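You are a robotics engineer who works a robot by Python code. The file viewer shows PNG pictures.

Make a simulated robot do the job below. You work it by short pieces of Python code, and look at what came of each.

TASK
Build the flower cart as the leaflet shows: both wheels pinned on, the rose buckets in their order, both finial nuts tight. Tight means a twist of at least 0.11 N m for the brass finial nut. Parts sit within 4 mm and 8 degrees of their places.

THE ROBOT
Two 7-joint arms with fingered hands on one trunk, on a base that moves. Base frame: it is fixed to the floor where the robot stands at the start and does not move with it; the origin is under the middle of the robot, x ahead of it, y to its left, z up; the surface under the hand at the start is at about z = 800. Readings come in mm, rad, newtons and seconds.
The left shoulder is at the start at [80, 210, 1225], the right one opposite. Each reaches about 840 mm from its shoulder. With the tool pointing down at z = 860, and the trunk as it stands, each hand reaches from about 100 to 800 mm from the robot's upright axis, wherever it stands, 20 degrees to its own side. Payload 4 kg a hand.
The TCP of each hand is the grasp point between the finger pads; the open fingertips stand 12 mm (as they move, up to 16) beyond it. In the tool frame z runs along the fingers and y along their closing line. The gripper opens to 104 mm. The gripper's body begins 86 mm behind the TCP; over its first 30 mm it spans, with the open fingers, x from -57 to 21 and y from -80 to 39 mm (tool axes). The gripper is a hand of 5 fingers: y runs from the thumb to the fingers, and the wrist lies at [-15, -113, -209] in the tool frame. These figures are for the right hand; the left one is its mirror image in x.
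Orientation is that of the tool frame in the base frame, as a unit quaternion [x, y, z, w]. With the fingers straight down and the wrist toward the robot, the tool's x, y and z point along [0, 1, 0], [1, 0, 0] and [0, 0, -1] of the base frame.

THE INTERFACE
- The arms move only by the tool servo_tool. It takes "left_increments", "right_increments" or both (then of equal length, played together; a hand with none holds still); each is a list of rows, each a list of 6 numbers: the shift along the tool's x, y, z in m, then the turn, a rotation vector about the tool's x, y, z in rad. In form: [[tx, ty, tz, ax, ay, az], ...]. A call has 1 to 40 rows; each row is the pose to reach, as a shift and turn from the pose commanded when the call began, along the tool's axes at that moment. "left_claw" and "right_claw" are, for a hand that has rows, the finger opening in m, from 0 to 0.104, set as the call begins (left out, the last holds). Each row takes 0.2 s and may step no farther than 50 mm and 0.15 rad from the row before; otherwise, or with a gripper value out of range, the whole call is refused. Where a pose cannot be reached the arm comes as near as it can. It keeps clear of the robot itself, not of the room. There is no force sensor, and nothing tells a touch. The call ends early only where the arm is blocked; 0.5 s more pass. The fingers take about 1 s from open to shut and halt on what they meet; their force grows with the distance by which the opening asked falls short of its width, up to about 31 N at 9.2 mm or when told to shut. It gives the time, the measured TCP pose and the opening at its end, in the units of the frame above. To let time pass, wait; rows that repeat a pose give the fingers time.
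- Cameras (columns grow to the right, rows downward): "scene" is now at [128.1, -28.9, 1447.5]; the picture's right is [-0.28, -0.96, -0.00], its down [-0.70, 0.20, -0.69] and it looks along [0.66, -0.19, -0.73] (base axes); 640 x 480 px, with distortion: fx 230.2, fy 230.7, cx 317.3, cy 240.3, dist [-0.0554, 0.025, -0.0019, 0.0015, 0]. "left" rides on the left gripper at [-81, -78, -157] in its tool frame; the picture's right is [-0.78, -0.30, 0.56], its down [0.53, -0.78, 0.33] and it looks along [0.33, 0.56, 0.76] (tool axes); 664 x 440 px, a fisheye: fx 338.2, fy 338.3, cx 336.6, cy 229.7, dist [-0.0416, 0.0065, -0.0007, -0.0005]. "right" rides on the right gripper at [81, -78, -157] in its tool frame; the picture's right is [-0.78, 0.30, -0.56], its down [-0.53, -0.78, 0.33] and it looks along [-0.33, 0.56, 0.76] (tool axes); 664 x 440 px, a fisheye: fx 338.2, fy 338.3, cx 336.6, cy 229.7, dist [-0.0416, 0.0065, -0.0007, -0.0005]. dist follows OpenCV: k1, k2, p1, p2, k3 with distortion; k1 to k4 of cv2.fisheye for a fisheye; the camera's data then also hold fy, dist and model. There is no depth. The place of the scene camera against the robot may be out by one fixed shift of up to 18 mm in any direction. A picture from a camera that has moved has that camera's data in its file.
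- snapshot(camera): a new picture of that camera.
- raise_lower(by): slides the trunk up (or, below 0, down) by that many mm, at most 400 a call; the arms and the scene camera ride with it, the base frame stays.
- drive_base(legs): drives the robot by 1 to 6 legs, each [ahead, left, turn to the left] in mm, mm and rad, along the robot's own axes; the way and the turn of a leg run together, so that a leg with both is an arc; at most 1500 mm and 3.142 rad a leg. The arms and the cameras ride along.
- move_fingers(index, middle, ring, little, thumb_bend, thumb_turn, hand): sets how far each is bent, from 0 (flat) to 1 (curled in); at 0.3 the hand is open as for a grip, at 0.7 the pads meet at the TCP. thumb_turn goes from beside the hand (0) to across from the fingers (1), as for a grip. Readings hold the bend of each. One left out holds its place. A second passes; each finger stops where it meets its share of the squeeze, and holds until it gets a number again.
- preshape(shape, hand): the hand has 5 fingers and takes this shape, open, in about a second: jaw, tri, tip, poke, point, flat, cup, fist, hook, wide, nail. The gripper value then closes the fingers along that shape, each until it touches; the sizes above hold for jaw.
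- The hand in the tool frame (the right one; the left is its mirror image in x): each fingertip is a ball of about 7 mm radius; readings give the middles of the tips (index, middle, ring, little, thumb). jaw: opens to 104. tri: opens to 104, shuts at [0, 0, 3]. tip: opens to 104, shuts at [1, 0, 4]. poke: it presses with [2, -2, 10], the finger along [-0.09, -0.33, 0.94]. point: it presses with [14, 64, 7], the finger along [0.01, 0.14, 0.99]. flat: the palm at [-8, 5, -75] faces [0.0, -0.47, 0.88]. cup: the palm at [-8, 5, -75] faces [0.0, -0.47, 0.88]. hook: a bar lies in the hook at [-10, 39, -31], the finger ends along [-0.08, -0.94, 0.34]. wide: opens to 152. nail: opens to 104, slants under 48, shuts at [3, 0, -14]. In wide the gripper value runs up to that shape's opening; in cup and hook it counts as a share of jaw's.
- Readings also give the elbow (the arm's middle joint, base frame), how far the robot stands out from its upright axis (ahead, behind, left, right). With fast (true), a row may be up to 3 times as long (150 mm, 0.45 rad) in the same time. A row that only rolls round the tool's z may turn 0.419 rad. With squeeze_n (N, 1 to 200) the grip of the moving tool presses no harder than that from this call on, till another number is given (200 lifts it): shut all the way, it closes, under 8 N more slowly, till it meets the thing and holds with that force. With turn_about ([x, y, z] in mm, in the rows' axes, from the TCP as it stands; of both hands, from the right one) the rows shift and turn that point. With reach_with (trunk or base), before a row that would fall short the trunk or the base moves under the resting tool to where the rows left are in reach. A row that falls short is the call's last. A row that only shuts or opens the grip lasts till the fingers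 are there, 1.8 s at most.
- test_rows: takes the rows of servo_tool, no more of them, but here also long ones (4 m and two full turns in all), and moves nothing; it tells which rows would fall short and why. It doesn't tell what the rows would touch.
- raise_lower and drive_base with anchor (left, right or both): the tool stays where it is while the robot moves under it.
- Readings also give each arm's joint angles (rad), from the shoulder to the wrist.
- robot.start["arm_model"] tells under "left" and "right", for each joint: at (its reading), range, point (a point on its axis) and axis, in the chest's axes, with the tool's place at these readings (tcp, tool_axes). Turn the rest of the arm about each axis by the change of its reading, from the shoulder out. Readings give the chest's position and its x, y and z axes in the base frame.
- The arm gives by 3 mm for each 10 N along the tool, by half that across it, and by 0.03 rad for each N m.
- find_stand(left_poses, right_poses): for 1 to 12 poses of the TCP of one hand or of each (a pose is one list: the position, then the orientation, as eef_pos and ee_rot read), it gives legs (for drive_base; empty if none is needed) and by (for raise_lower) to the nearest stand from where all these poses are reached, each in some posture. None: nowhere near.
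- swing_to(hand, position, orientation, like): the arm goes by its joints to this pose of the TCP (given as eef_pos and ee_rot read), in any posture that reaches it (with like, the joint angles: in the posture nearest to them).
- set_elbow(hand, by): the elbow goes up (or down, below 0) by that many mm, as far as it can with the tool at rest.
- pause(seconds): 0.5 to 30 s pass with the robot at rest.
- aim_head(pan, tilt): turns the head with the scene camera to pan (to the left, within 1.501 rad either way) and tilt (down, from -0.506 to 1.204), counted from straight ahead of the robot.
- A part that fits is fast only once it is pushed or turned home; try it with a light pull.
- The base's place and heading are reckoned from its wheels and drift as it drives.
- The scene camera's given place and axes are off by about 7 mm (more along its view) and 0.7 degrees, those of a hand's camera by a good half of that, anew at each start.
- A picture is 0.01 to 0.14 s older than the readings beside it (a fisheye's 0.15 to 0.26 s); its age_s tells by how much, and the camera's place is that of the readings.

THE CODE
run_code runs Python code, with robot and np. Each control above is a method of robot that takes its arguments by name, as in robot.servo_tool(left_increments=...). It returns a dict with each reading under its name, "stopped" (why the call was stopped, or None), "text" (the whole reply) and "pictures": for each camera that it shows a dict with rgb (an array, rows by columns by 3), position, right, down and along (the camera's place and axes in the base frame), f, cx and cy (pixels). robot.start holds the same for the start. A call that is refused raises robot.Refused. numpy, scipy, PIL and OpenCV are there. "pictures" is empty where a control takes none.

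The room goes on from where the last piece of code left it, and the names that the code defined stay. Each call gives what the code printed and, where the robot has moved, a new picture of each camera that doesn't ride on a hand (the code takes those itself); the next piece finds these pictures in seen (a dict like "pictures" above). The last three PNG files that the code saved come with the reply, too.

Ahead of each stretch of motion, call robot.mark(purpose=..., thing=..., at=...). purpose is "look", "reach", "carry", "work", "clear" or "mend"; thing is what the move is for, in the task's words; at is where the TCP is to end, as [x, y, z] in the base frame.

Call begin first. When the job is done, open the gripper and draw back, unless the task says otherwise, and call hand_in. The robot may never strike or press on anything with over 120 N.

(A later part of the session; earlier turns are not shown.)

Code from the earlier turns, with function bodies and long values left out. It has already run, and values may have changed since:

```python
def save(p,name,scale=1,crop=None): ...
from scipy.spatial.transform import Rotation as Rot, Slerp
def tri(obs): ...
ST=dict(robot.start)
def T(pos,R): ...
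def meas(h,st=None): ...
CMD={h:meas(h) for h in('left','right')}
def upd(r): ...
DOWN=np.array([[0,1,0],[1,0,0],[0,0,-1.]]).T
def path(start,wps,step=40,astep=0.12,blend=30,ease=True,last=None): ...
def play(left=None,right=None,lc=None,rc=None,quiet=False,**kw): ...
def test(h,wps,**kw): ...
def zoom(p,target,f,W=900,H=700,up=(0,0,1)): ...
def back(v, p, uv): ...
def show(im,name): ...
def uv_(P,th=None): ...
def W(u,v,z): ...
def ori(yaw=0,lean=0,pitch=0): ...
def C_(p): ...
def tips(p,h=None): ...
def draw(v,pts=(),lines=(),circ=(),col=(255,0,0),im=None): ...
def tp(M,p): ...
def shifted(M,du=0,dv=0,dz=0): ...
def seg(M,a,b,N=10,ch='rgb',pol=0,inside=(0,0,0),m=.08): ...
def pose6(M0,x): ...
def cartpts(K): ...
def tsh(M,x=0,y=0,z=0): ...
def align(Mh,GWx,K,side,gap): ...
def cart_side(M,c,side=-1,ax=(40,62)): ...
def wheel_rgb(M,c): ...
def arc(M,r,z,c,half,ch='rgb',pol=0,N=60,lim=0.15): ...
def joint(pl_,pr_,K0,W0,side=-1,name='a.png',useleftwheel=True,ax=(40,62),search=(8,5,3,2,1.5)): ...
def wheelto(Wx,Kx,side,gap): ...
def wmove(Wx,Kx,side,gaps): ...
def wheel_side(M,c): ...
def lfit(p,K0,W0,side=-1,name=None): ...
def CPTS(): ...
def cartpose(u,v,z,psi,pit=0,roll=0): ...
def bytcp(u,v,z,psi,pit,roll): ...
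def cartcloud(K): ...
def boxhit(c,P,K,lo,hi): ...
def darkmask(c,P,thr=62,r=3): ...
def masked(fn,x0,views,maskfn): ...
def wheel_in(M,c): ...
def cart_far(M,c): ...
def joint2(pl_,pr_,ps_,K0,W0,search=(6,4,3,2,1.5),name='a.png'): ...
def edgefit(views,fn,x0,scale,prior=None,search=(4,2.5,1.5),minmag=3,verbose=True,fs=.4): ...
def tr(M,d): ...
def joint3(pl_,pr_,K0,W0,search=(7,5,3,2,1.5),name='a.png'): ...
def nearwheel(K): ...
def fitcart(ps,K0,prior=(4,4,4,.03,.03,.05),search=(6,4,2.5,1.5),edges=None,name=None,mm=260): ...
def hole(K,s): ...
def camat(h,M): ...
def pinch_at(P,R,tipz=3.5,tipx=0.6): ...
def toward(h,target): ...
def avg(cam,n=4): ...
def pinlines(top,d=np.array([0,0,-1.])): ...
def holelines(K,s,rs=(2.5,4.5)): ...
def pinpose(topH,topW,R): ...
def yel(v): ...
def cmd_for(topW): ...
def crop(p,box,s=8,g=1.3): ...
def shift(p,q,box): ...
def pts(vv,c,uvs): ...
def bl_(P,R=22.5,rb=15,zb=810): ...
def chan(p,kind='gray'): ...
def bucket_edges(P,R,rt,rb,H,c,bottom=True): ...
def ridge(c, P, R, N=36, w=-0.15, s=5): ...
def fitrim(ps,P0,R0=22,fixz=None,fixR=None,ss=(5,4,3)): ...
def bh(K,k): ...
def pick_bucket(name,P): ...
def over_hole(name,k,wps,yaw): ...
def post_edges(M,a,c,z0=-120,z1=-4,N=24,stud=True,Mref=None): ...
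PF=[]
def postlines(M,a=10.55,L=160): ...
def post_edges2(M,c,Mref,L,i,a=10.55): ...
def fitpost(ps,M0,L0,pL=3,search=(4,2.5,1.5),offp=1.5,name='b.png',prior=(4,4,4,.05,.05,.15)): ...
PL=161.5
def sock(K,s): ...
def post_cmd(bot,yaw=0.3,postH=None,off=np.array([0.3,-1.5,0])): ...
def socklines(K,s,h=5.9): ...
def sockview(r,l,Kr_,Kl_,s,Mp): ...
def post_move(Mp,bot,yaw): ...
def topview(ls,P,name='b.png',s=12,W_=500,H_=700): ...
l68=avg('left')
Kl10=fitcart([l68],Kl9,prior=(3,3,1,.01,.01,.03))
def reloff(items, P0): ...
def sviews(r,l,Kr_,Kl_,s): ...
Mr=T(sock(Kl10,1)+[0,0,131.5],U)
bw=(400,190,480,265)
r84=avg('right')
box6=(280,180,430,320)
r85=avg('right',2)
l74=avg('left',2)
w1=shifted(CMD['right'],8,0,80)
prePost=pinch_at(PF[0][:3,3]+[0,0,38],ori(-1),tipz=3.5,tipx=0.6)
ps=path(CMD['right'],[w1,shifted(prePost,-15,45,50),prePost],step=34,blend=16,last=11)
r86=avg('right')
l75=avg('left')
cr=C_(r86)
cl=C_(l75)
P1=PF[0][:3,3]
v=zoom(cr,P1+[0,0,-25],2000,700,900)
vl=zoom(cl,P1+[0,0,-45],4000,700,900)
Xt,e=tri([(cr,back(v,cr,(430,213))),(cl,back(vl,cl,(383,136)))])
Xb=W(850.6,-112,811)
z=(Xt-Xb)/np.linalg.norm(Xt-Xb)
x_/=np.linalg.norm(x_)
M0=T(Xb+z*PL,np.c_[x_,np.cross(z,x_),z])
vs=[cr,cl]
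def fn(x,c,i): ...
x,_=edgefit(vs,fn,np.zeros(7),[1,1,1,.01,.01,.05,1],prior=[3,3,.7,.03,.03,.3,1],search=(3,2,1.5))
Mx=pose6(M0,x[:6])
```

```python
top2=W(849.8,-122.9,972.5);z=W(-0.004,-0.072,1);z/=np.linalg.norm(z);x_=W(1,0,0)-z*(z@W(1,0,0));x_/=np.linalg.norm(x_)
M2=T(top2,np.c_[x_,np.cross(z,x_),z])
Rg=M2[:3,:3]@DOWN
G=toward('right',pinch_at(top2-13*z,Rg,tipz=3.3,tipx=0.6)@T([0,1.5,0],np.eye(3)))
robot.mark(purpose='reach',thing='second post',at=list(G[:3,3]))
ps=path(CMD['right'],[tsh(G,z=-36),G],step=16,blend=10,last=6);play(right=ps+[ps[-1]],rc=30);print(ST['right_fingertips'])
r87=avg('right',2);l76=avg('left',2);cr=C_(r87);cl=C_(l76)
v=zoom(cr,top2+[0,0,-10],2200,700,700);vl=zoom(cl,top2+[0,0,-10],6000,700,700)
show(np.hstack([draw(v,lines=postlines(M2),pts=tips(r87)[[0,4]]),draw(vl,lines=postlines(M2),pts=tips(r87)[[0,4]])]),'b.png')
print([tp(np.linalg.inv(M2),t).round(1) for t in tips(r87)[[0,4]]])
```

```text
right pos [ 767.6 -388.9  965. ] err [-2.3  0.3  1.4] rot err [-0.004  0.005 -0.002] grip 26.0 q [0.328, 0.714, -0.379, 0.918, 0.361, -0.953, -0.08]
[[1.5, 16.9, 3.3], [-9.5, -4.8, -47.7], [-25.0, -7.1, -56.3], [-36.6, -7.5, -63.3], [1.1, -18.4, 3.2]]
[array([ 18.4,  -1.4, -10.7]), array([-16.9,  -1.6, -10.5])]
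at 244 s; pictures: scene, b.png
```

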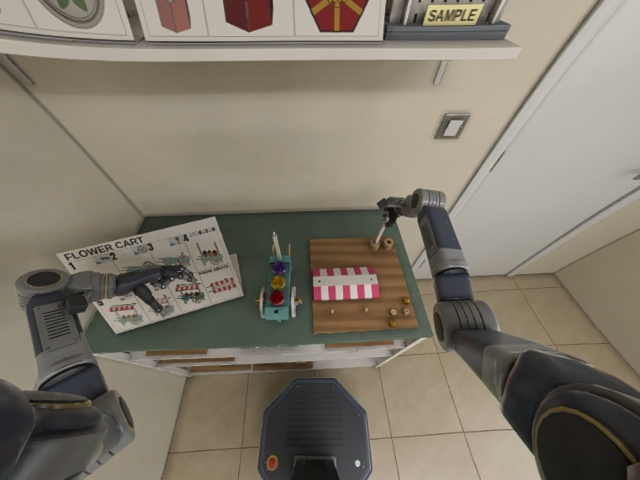

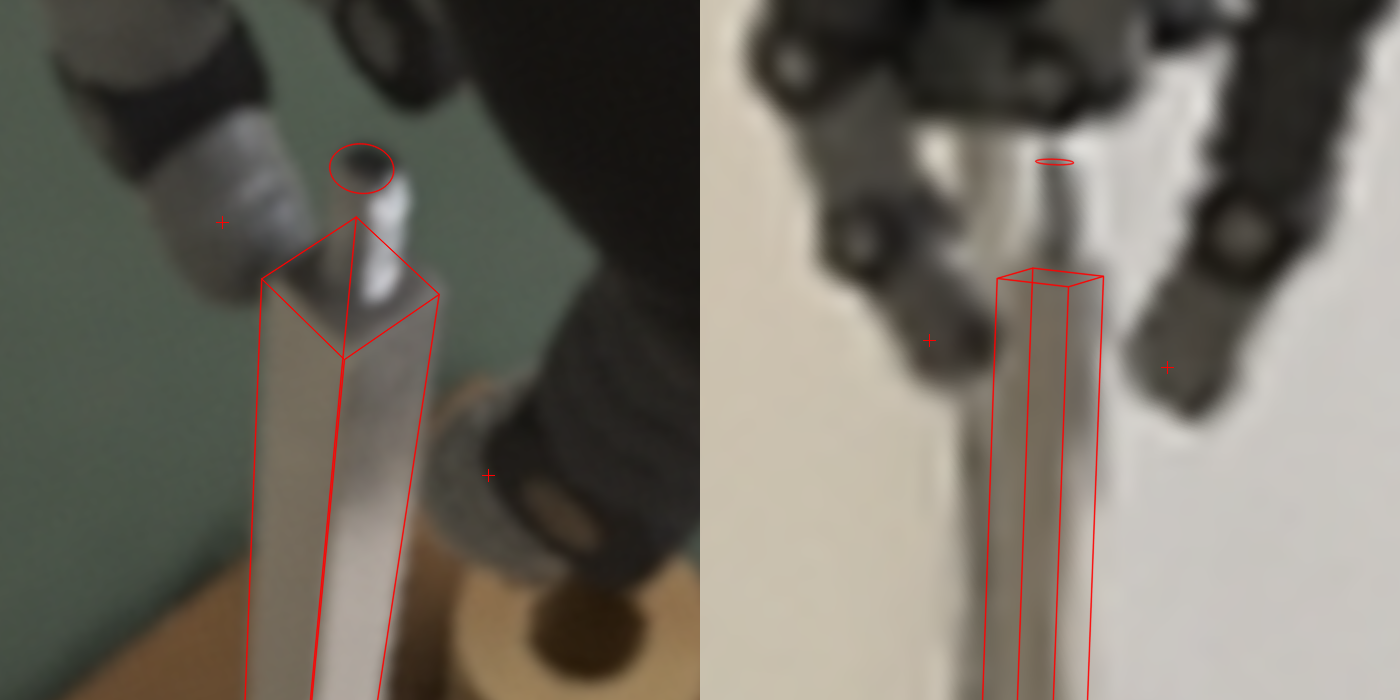

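```python
G=shifted(CMD['right'],0.3,1.5,-1.5)
play(right=[G],quiet=True)
play(right=[G,G],rc=4.5);print(ST['right_fingertips'])
U1=shifted(G,0,-2,52)
robot.mark(purpose='carry',thing='second post',at=list(U1[:3,3]))
ps=path(G,[U1],step=12,last=10);play(right=ps+[ps[-1]]);print(ST['right_fingertips'])
r88=avg('right');l77=avg('left');m=meas('right');save(r88,'a.png',2)
M0=shifted(M2,-0.5,-2,52)
Mp,x=fitpost([r88],M0,PL,pL=.3,search=(8,5,3,2,1.5),prior=(2,2,1,.1,.1,.2),name='c.png')
cl=C_(l77);vl=zoom(cl,Mp[:3,3]+[0,0,-70],4000,500,1000);show(np.hstack([vl['rgb'],draw(vl,lines=postlines(Mp,L=PL))]),'b.png')
print(np.linalg.inv(m)@Mp)
```

```text
right pos [ 769.6 -388.1  960.6] err [-1.  -0.3 -1.5] rot err [-0.004  0.005 -0.002] grip 9.7 q [0.325, 0.714, -0.379, 0.913, 0.361, -0.948, -0.079]
[[0.6, 7.7, 2.6], [-8.6, -3.0, -53.2], [-24.6, -7.1, -62.1], [-36.8, -6.6, -67.0], [0.3, -11.6, 2.2]]
right pos [ 769.9 -389.6 1014.6] err [-0.1  0.1  0.5] rot err [ 0.002  0.002 -0.002] grip 9.8 q [0.339, 0.757, -0.365, 1.021, 0.363, -1.094, -0.054]
[[0.9, 9.4, 3.4], [-7.9, -1.9, -58.1], [-24.8, -4.2, -65.8], [-36.5, -5.3, -70.1], [0.3, -11.6, 2.2]]
n 101 med 0.13 in 0.93
top [ 849.5 -121.7 1024.2] bot [ 847.7 -114.   862.9] L 161.5 off [0. 0.] z [ 0.011 -0.048  0.999] yaw 2.7
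[[ 0.051  0.998  0.028  4.067]
 [ 0.999 -0.051  0.012 -4.28 ]
 [ 0.013  0.027 -1.    -9.342]
 [ 0.     0.     0.     1.   ]]
at 248 s; pictures: scene, a.png, c.png, b.png
```

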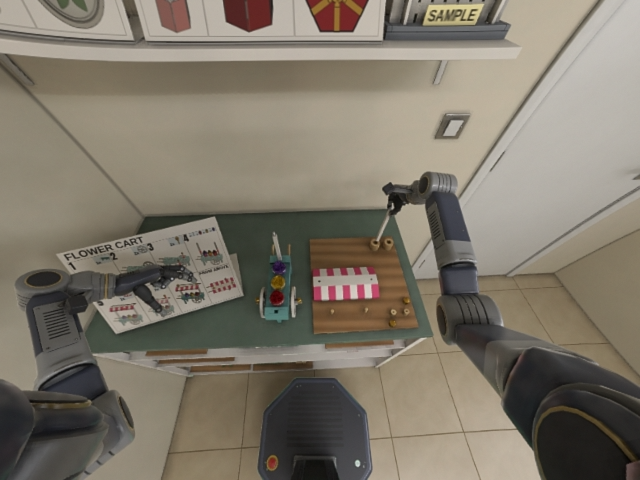

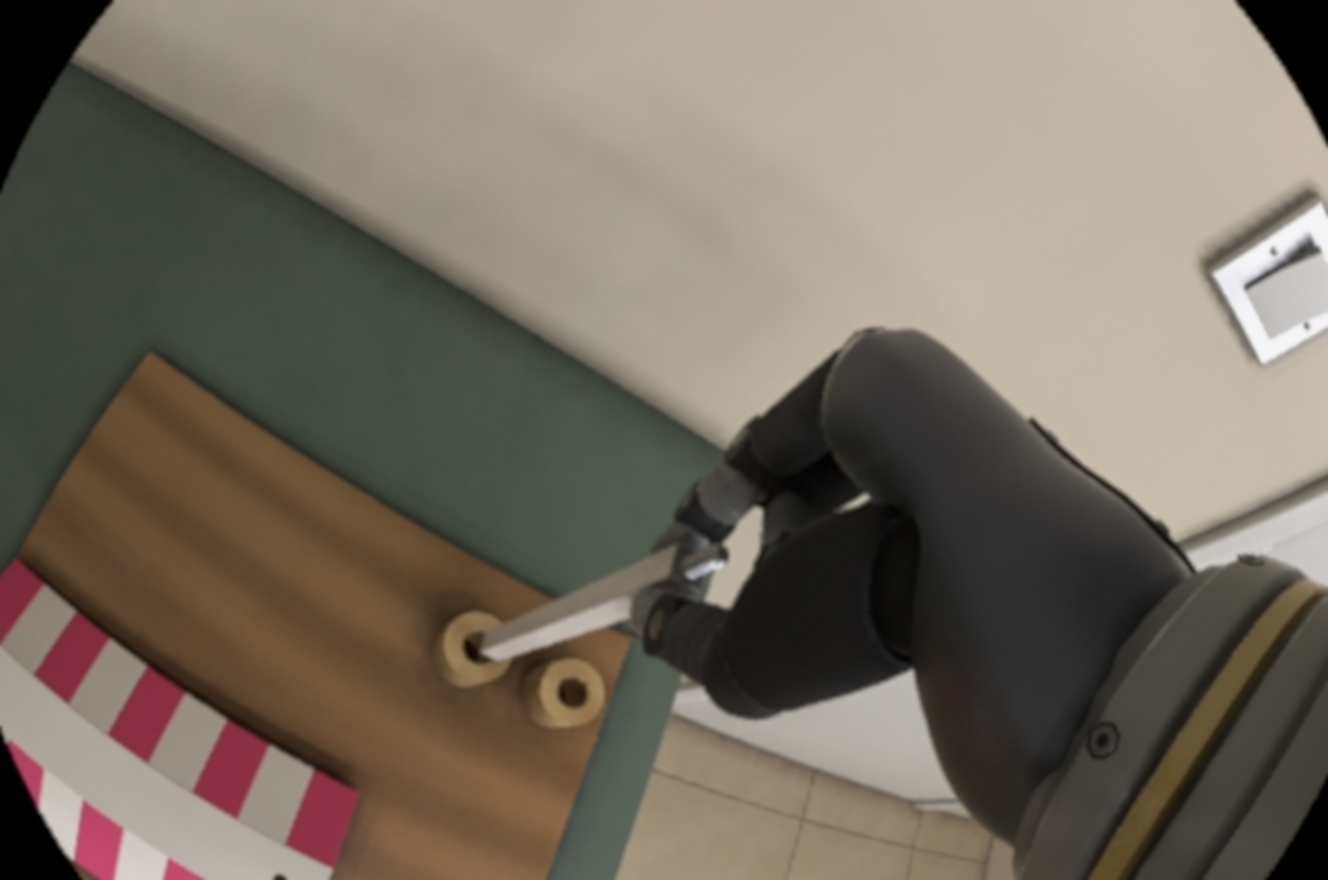

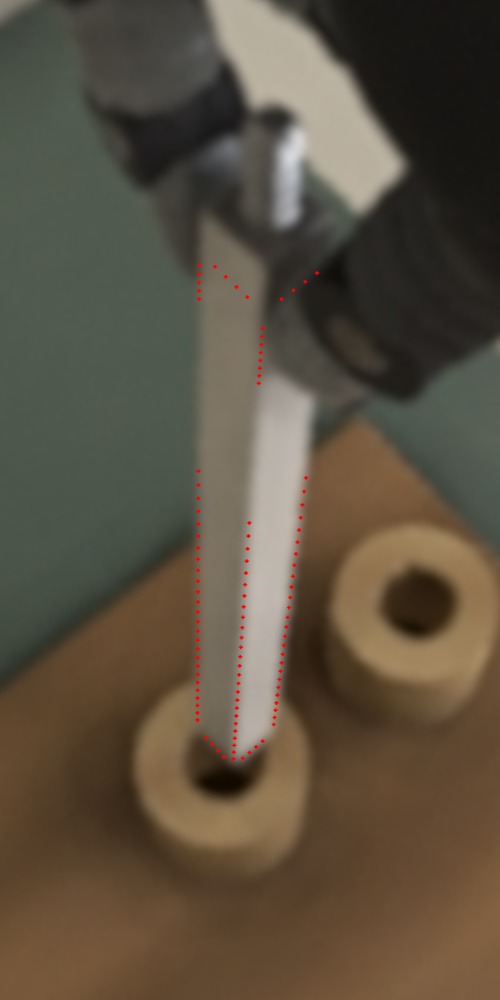

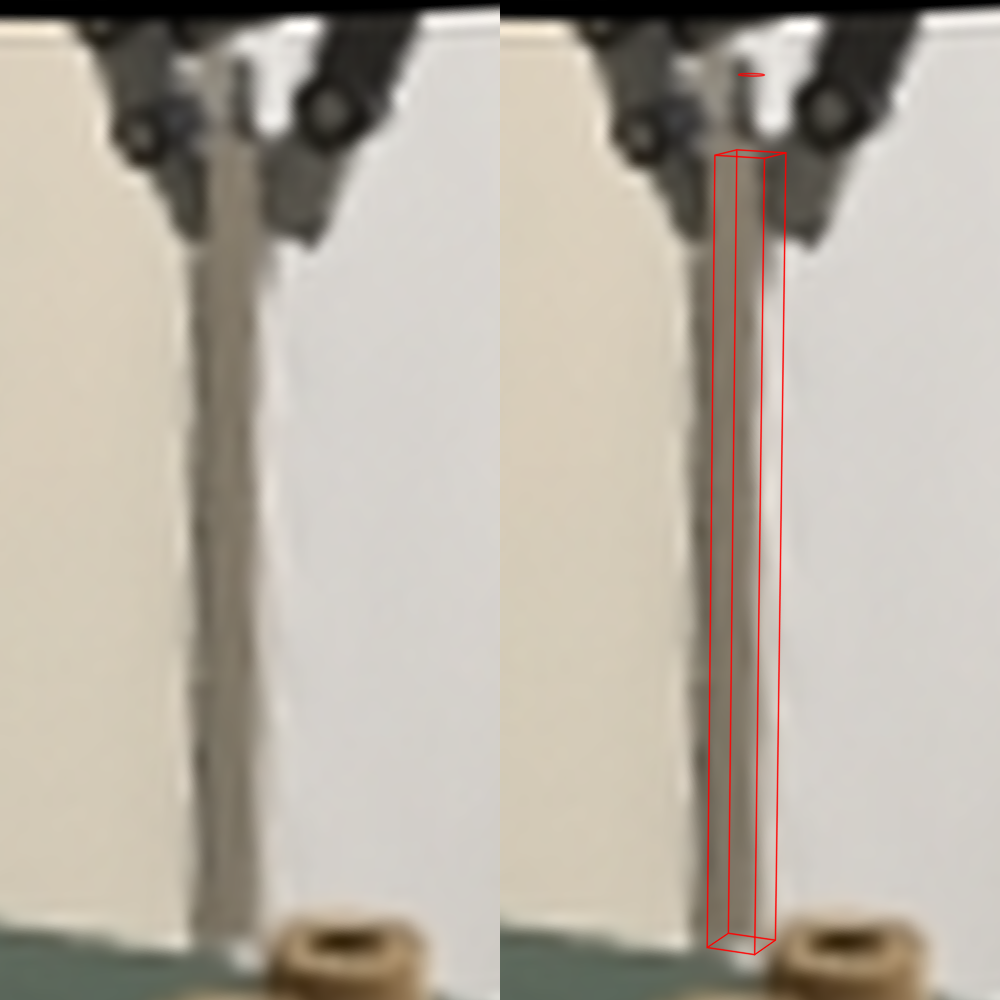

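```python
H0=np.linalg.inv(m)@Mp;b0=tp(H0,[0,0,-PL]);t0=np.array([0.8,-1,-11.]);b0=b0+[0,0,-1.5];z=(t0-b0)/np.linalg.norm(t0-b0);x_=H0[:3,0]-z*(z@H0[:3,0]);x_/=np.linalg.norm(x_)
M0=m@T(t0,np.c_[x_,np.cross(z,x_),z])
Mp,x=fitpost([r88],M0,PL,pL=.3,search=(3,2,1.5),prior=(1.5,1.5,1.5,.1,.1,.2),name='c.png')
postH=np.linalg.inv(m)@Mp;print(postH)
assert abs(postH[0,3])<3 and abs(postH[1,3]+1)<3
SF=sock(Kl10,-1)+W(0.3,0.3,0.8);print(uv_(SF))
Tg=post_cmd(SF+[0,0,10],yaw=-0.2,off=np.array([1,-2.2,0]))
wp=[shifted(CMD['right'],-45,15,48),post_cmd(W(570,150,926)),post_cmd(SF+W(0,-12,21)),Tg]
ps=path(CMD['right'],wp,step=32,blend=35,last=7)
print([uv_(tp(p@postH,[0,0,-PL])).round(0) for p in ps])
t=test('right',ps+[shifted(Tg,0,0,-45)]);assert t.startswith('every row'),t
robot.mark(purpose='carry',thing='second post',at=list(Tg[:3,3]))
play(right=ps+[ps[-1]]);m=meas('right');print(ST['right_fingertips'])
r89=avg('right');l78=avg('left');save(r89,'a.png',2)
Mp,x=fitpost([r89,l78],m@postH,PL,pL=.3,offp=.8,search=(5,3,2,1.5),prior=(2,2,1.5,.1,.1,.2))
Kr14=fitcart([r89],Kl10,prior=(4,4,1,.01,.01,.03));Kl11=fitcart([l78],Kl10,prior=(3,3,1,.01,.01,.03));print(uv_(sock(Kr14,-1)),uv_(sock(Kl11,-1)))
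sockview(r89,l78,Kr14,Kl11,-1,Mp)
```

```text
n 103 med 0.1 in 0.96
top [ 852.6 -124.4 1026.8] bot [ 847.  -113.5  865.8] L 161.5 off [0. 0.] z [ 0.035 -0.068  0.997] yaw 3.0
[[  0.055   0.998   0.008   1.587]
 [  0.998  -0.055   0.035  -1.184]
 [  0.036   0.007  -0.999 -12.12 ]
 [  0.      0.      0.      1.   ]]
[565.735 256.706 897.408]
[array([ 835., -109.,  879.]), array([ 815., -102.,  898.]), array([795., -88., 910.]), array([774., -69., 915.]), array([754., -47., 916.]), array([734., -26., 917.]), array([714.,  -4., 918.]), array([694.,  18., 919.]), array([673.,  39., 920.]), array([653.,  61., 921.]), array([633.,  82., 922.]), array([613., 104., 924.]), array([593., 126., 925.]), array([578., 150., 925.]), array([570., 177., 924.]), array([568., 203., 922.]), array([568., 224., 918.]), array([567., 240., 916.]), array([567., 250., 912.]), array([567., 255., 907.])]
right pos [ 619.1   60.7 1058.5] err [-0.8  1.   1.7] rot err [0.    0.004 0.001] grip 10.3 q [-0.501, 0.527, -0.799, 1.662, -0.286, -1.82, 1.185]
[[0.9, 9.4, 3.4], [-7.9, -1.9, -58.1], [-24.8, -4.2, -65.8], [-36.5, -5.3, -70.1], [0.8, -11.2, 2.4]]
n 131 med 0.24 in 0.85
top [ 567.9  256.9 1069. ] bot [567.3 258.7 907.3] L 161.6 off [0.1 1.8] z [ 0.004 -0.011  1.   ] yaw -0.4
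n 178 med 0.26 in 0.71
cart axle [615.  254.8 850.3] x [-0.011 -1.     0.013] y [ 1.    -0.011 -0.007]
n 194 med 0.22 in 0.77
cart axle [614.1 255.1 848.5] x [-0.014 -1.     0.014] y [ 1.    -0.014 -0.   ]
[566.587 255.937 898.646] [565.459 256.457 896.574]
at 252 s; pictures: scene, a.png, b.png, c.png
```

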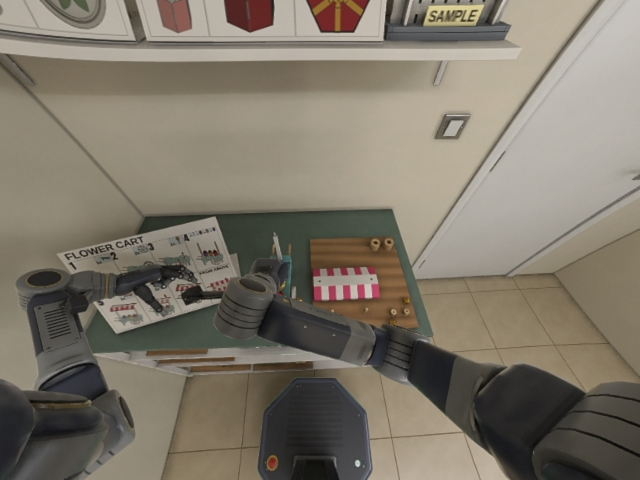

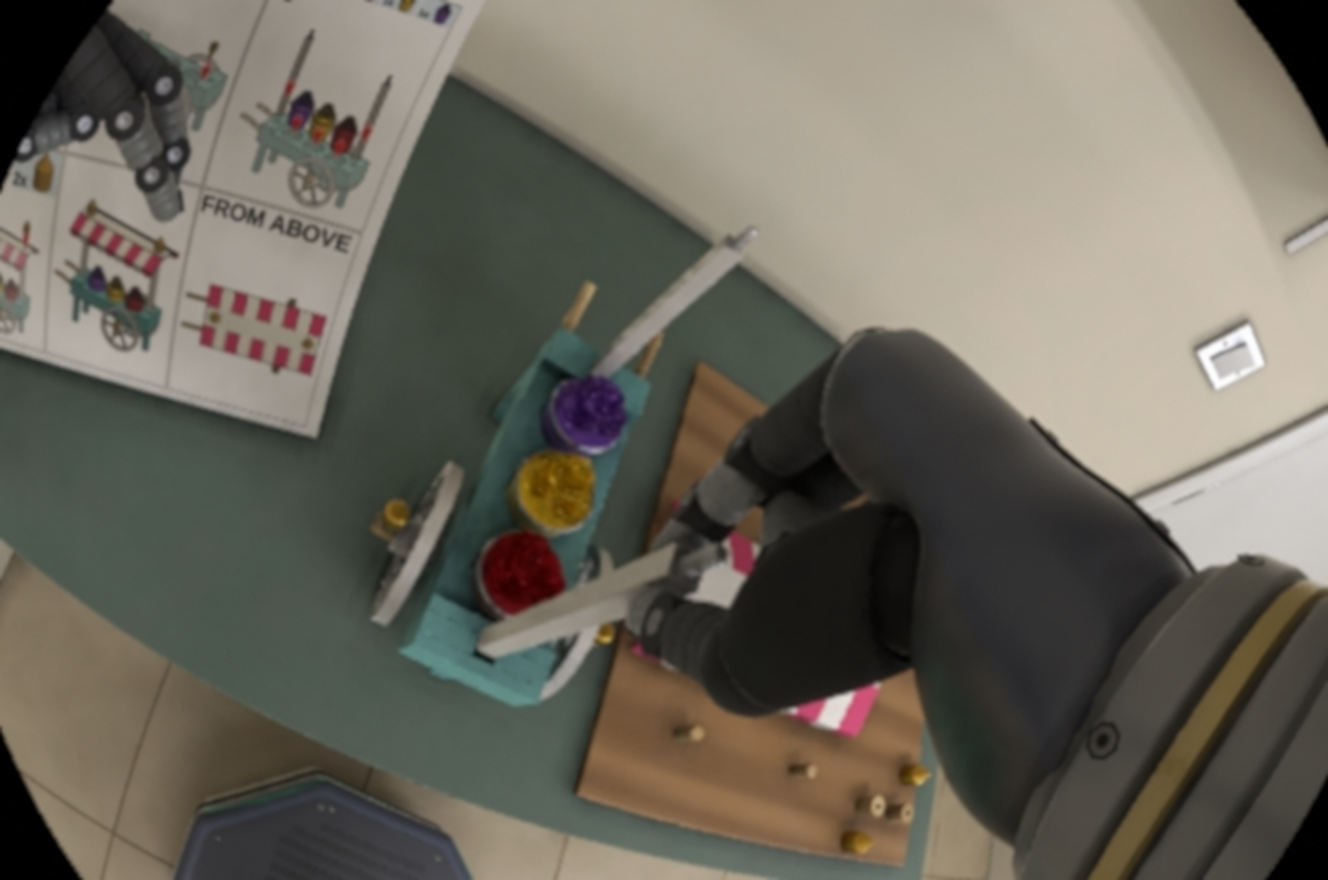

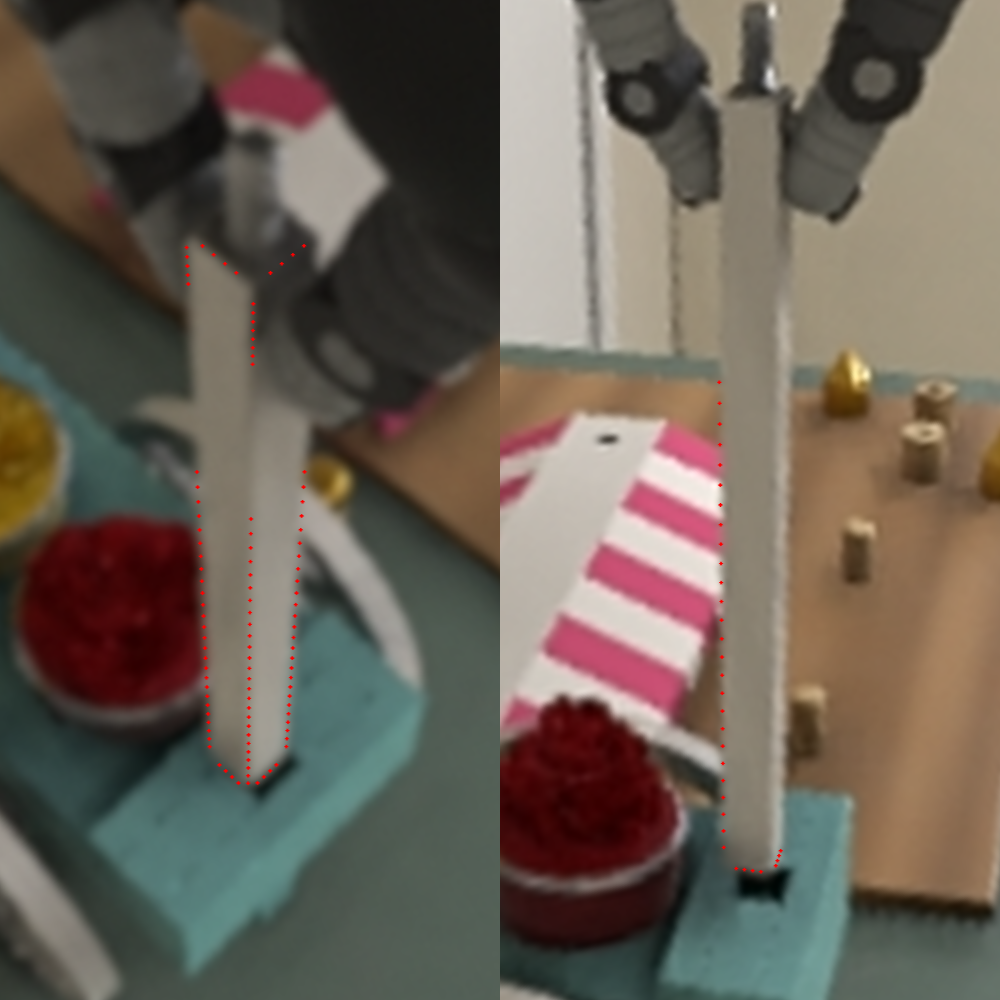

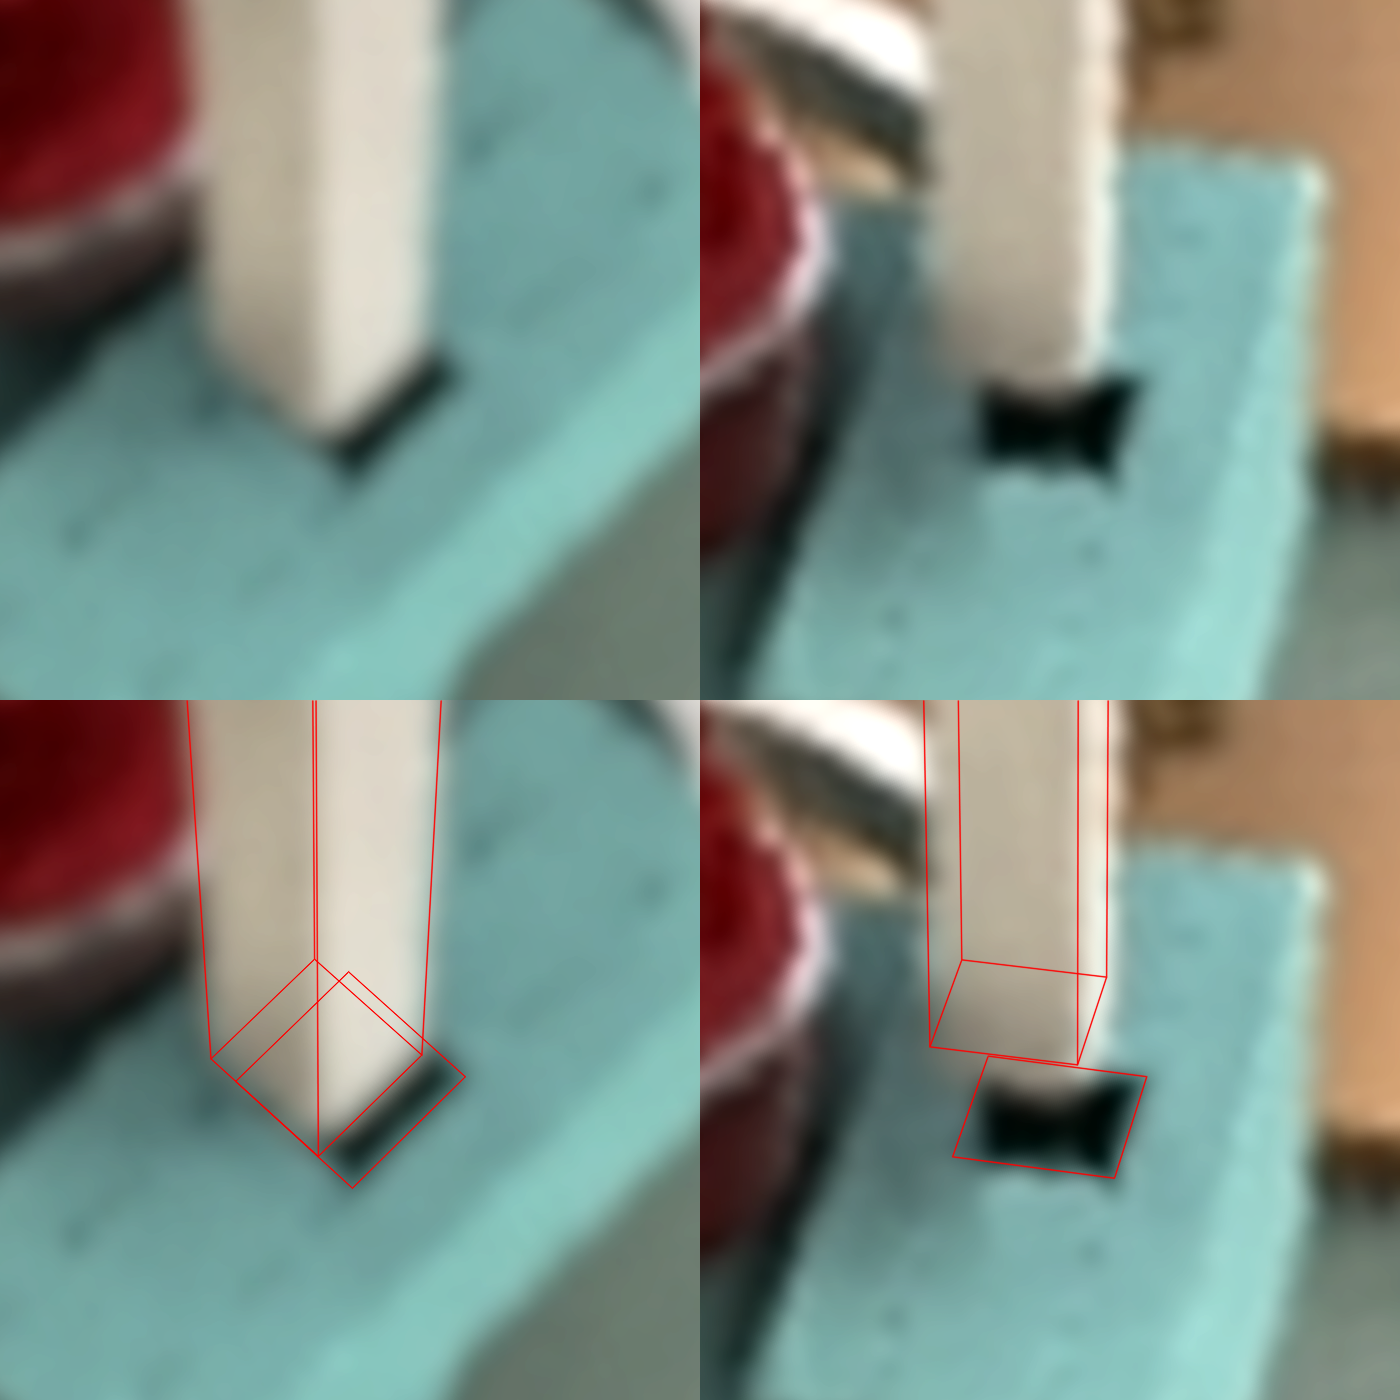

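```python
v1,v2=sviews(r89,l78,Kr14,Kl11,-1)
d=reloff([(v1,(317,356),(351,379)),(v2,(321,342),(350,417))],sock(Kl11,-1))
A=shifted(CMD['right'],-d[0],-d[1],-d[2]+2.3)
robot.mark(purpose='carry',thing='second post',at=list(A[:3,3]))
Mexp=A@np.linalg.inv(CMD['right'])@Mp
ps=path(CMD['right'],[A],step=3.2,ease=False);play(right=ps+[ps[-1]]);m=meas('right')
r90=avg('right');l79=avg('left')
Mp,x=fitpost([r90],Mexp,PL,pL=.3,search=(2.5,1.5),prior=(2,2,1,.03,.03,.1))
Kr15=fitcart([r90],Kr14,prior=(3,3,1,.01,.01,.02))
sockview(r90,l79,Kr15,Kl11,-1,Mp)
```

```text
offset [1.28 2.63 8.59] res [-3.4 -3.4  4.5  1.4]
right pos [ 618.1   58.5 1051.3] err [0.2 0.9 0.8] rot err [-0.001  0.005  0.001] grip 10.0 q [-0.487, 0.506, -0.805, 1.662, -0.297, -1.799, 1.183]
n 100 med 0.18 in 0.94
top [ 567.6  254.6 1062.9] bot [564.2 256.1 901.4] L 161.5 off [0. 0.] z [ 0.021 -0.01   1.   ] yaw 6.4
n 174 med 0.23 in 0.72
cart axle [615.4 255.  849.6] x [-0.01  -1.     0.016] y [ 1.    -0.01  -0.008]
at 254 s; pictures: scene, b.png, c.png
```

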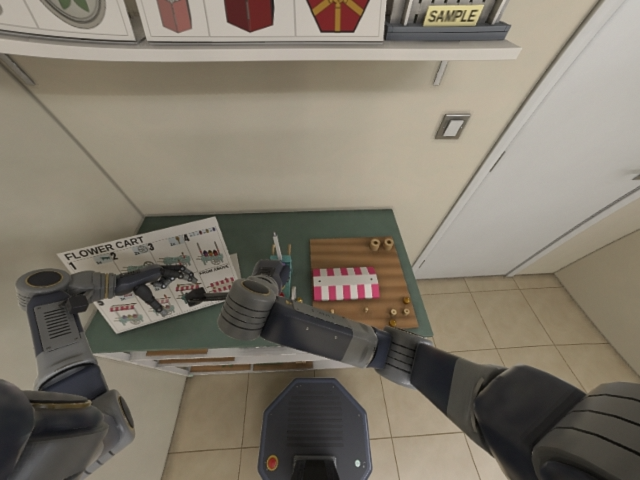

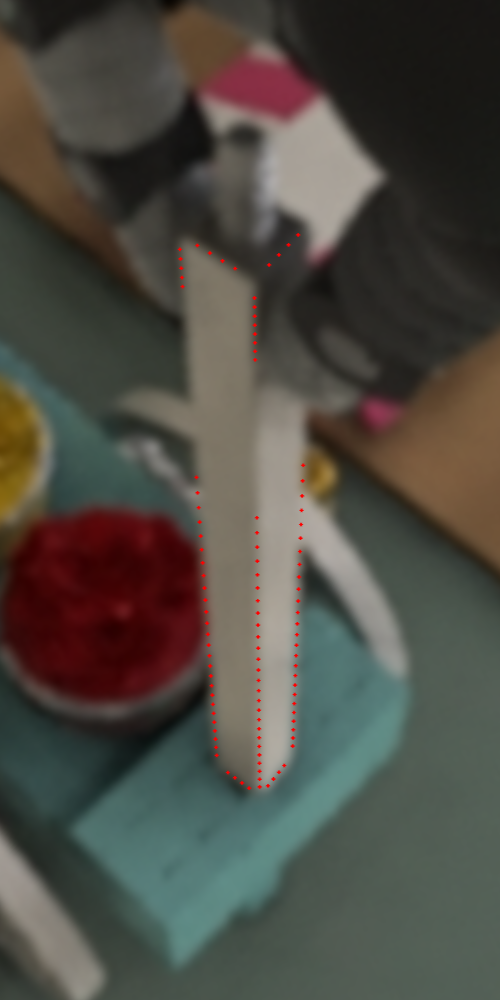

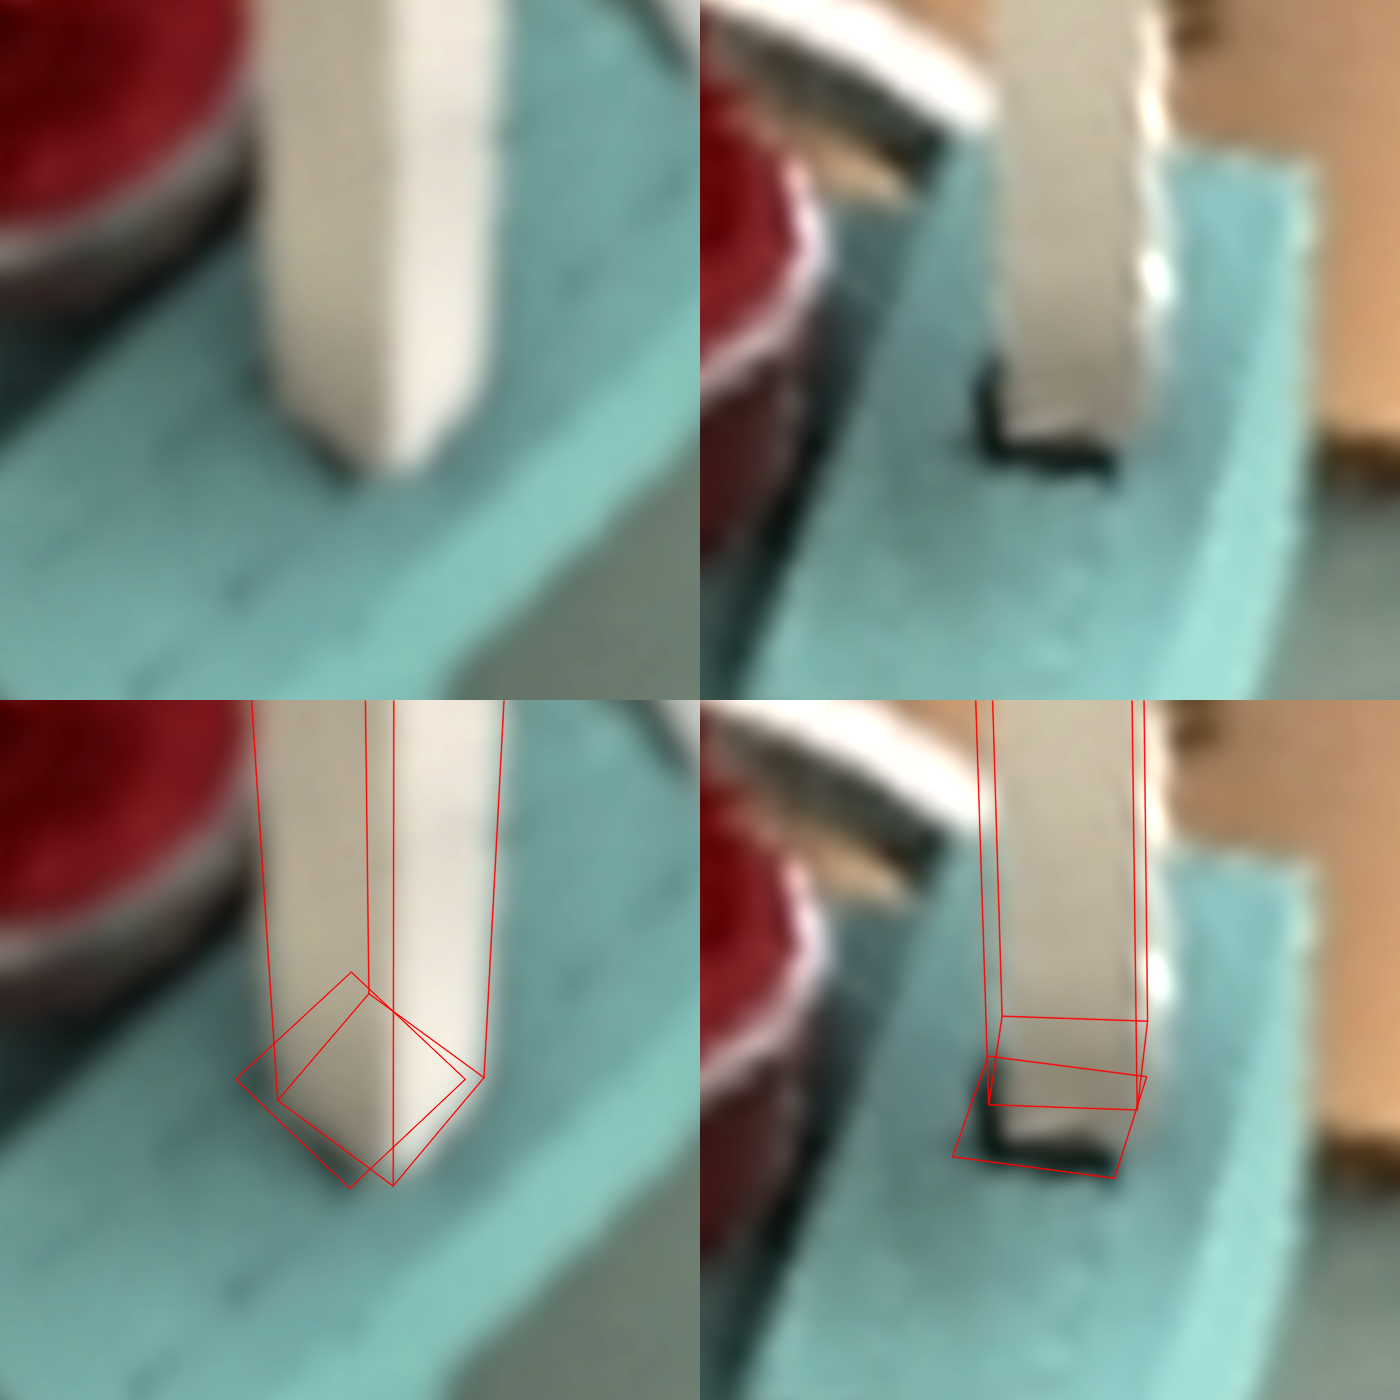

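```python
r91=avg('right');l80=avg('left');print(ST['t'],ST['right_fingertips'],ST['right_grip_width'])
Mp,x=fitpost([r91],Mp,PL,pL=.3,search=(2.5,1.5),prior=(2,2,1,.03,.03,.1))
box7=(300,250,385,335);show(np.hstack([crop(p,box7,5,1.6) for p in(r88,r89,r90,r91)]),'a.png')
ims=[]
for l in(l78,l79,l80):
    c=C_(l);v=zoom(c,Mp[:3,3]+[0,0,-5],3800,600,700);ims.append(np.clip(v['rgb']*1.5,0,255).astype(np.uint8))
show(np.hstack(ims),'c.png')
for p in(r88,r89,r90,r91): print(p['st']['t'],p['st']['right_fingertips'][::4])
```

```text
253.5 [[2.1, 8.7, 3.6], [-7.9, -1.9, -58.1], [-24.8, -4.2, -65.8], [-36.5, -5.3, -70.1], [0.1, -10.9, 2.2]] 10.0
n 100 med 0.17 in 0.94
top [ 567.6  254.6 1062.9] bot [564.2 256.1 901.5] L 161.5 off [0. 0.] z [ 0.021 -0.01   1.   ] yaw 6.5
247.9 [[0.9, 9.4, 3.4], [0.3, -11.6, 2.2]]
252.5 [[0.9, 9.4, 3.4], [0.8, -11.2, 2.4]]
253.5 [[2.1, 8.7, 3.6], [0.1, -10.9, 2.2]]
253.5 [[2.1, 8.7, 3.6], [0.1, -10.9, 2.2]]
at 254 s; pictures: b.png, a.png, c.png
```

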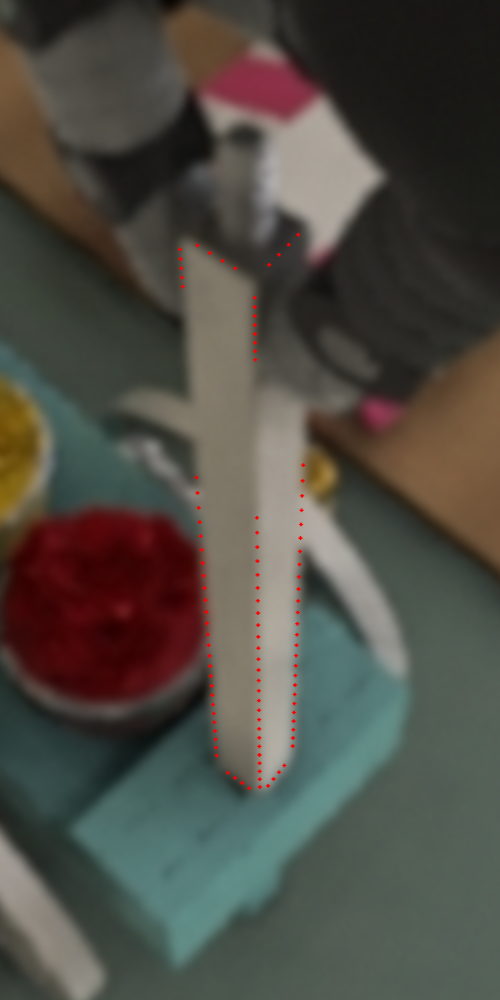

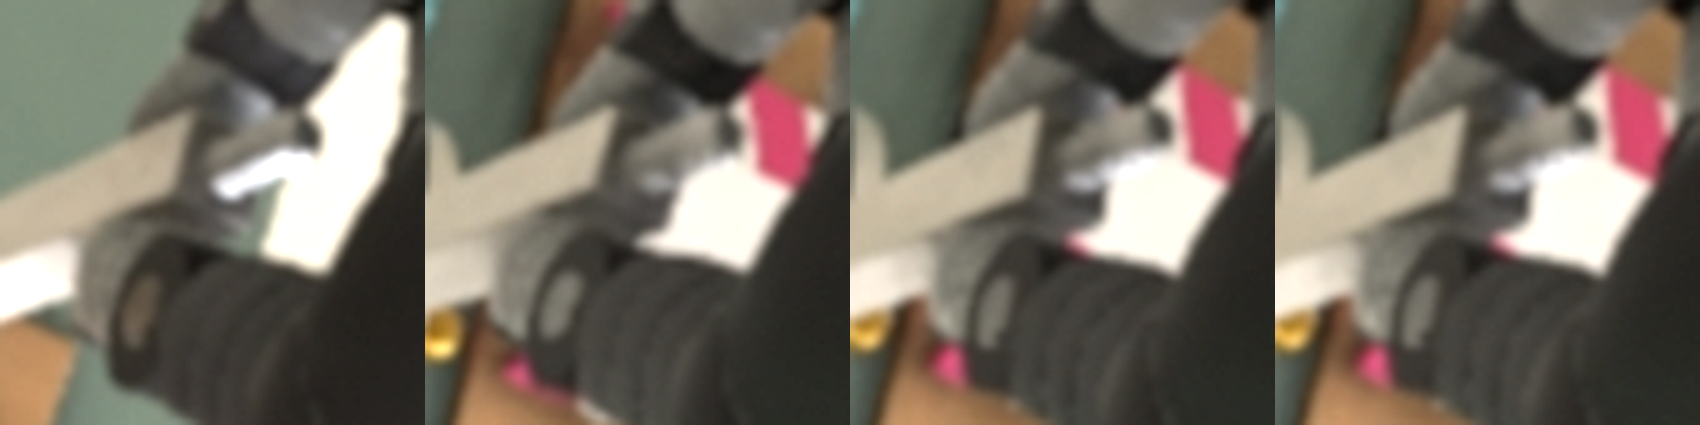

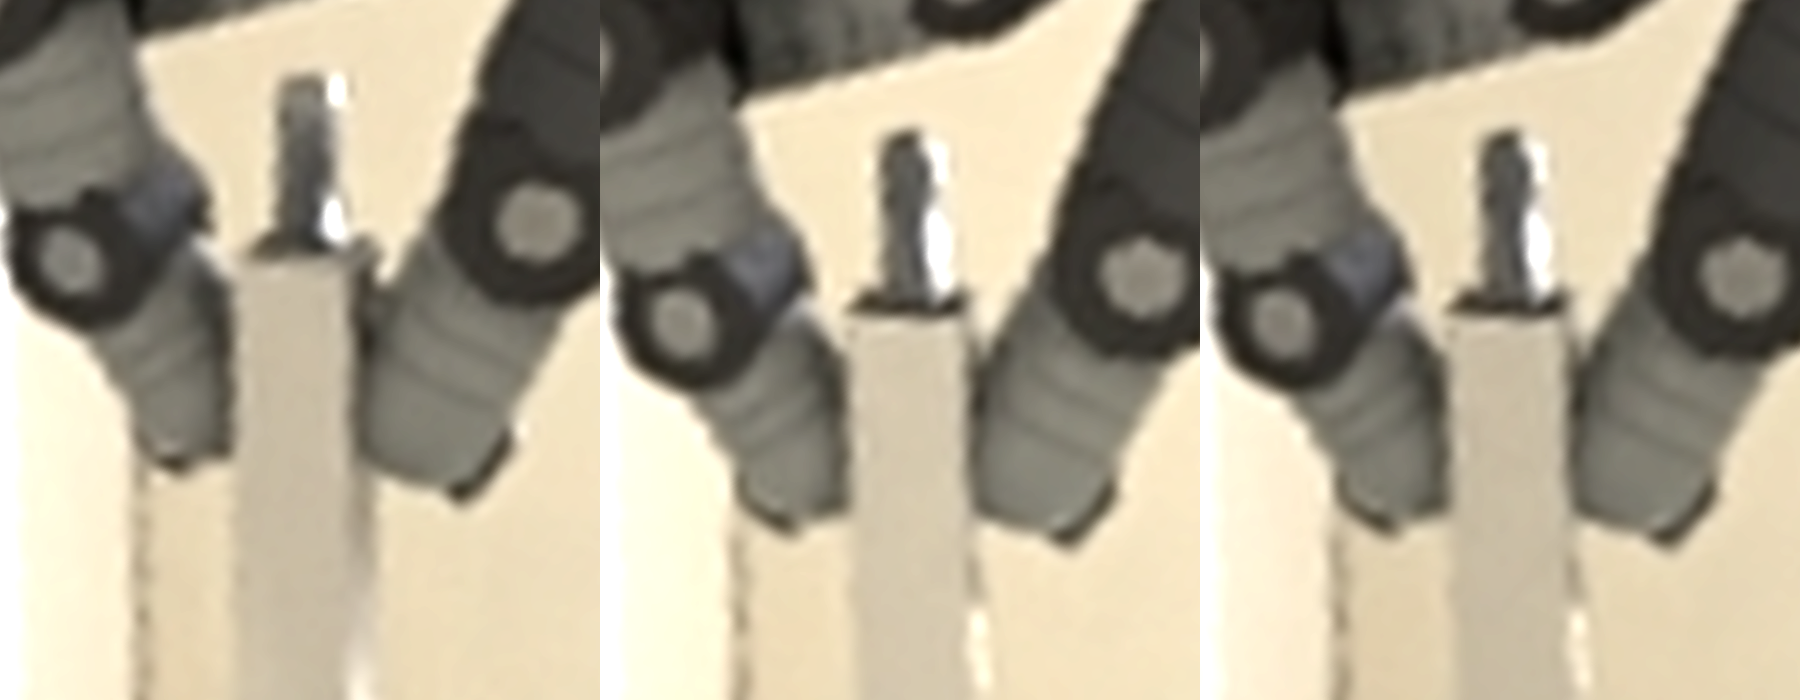

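```python
v1,v2=sviews(r90,l79,Kr15,Kl11,-1)
d=reloff([(v1,(381,389),(351,380)),(v2,(384,388),(350,417))],sock(Kl11,-1))
bot=tp(Mp,[0,0,-PL])
D=T(bot-W(d[0],d[1],0),np.eye(3))@T([0,0,0],Rot.from_rotvec(Mp[:3,2]*np.radians(-6.3)).as_matrix())@T(-bot,np.eye(3))
A=D@CMD['right'];Mexp=D@Mp
robot.mark(purpose='carry',thing='second post',at=list(A[:3,3]))
ps=path(CMD['right'],[A],step=2,astep=.04,ease=False);play(right=ps+[ps[-1]]);m=meas('right')
r92=avg('right');l81=avg('left');print(ST['right_fingertips'][::4])
Mp,x=fitpost([r92],Mexp,PL,pL=.3,search=(4,2.5,1.5),prior=(2,2,1,.03,.03,.1))
Kr16=fitcart([r92],Kr15,prior=(3,3,1,.01,.01,.02))
sockview(r92,l81,Kr16,Kl11,-1,Mp)
```

```text
offset [-2.57 -0.36  2.72] res [-1.4 -1.5  1.9  0.6]
right pos [ 619.7   58.3 1049.7] err [-0.3  1.  -0.8] rot err [-0.003 -0.001  0.002] grip 10.0 q [-0.539, 0.536, -0.78, 1.611, -0.316, -1.859, 1.283]
[[0.8, 9.0, 3.3], [1.2, -10.9, 1.7]]
n 100 med 0.18 in 0.86
top [ 569.6  255.  1063.1] bot [569.3 255.9 901.6] L 161.5 off [0. 0.] z [ 0.002 -0.005  1.   ] yaw -4.7
n 182 med 0.25 in 0.78
cart axle [615.7 254.7 850.1] x [-0.022 -1.     0.015] y [ 1.    -0.022 -0.006]
at 255 s; pictures: scene, b.png, c.png
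```

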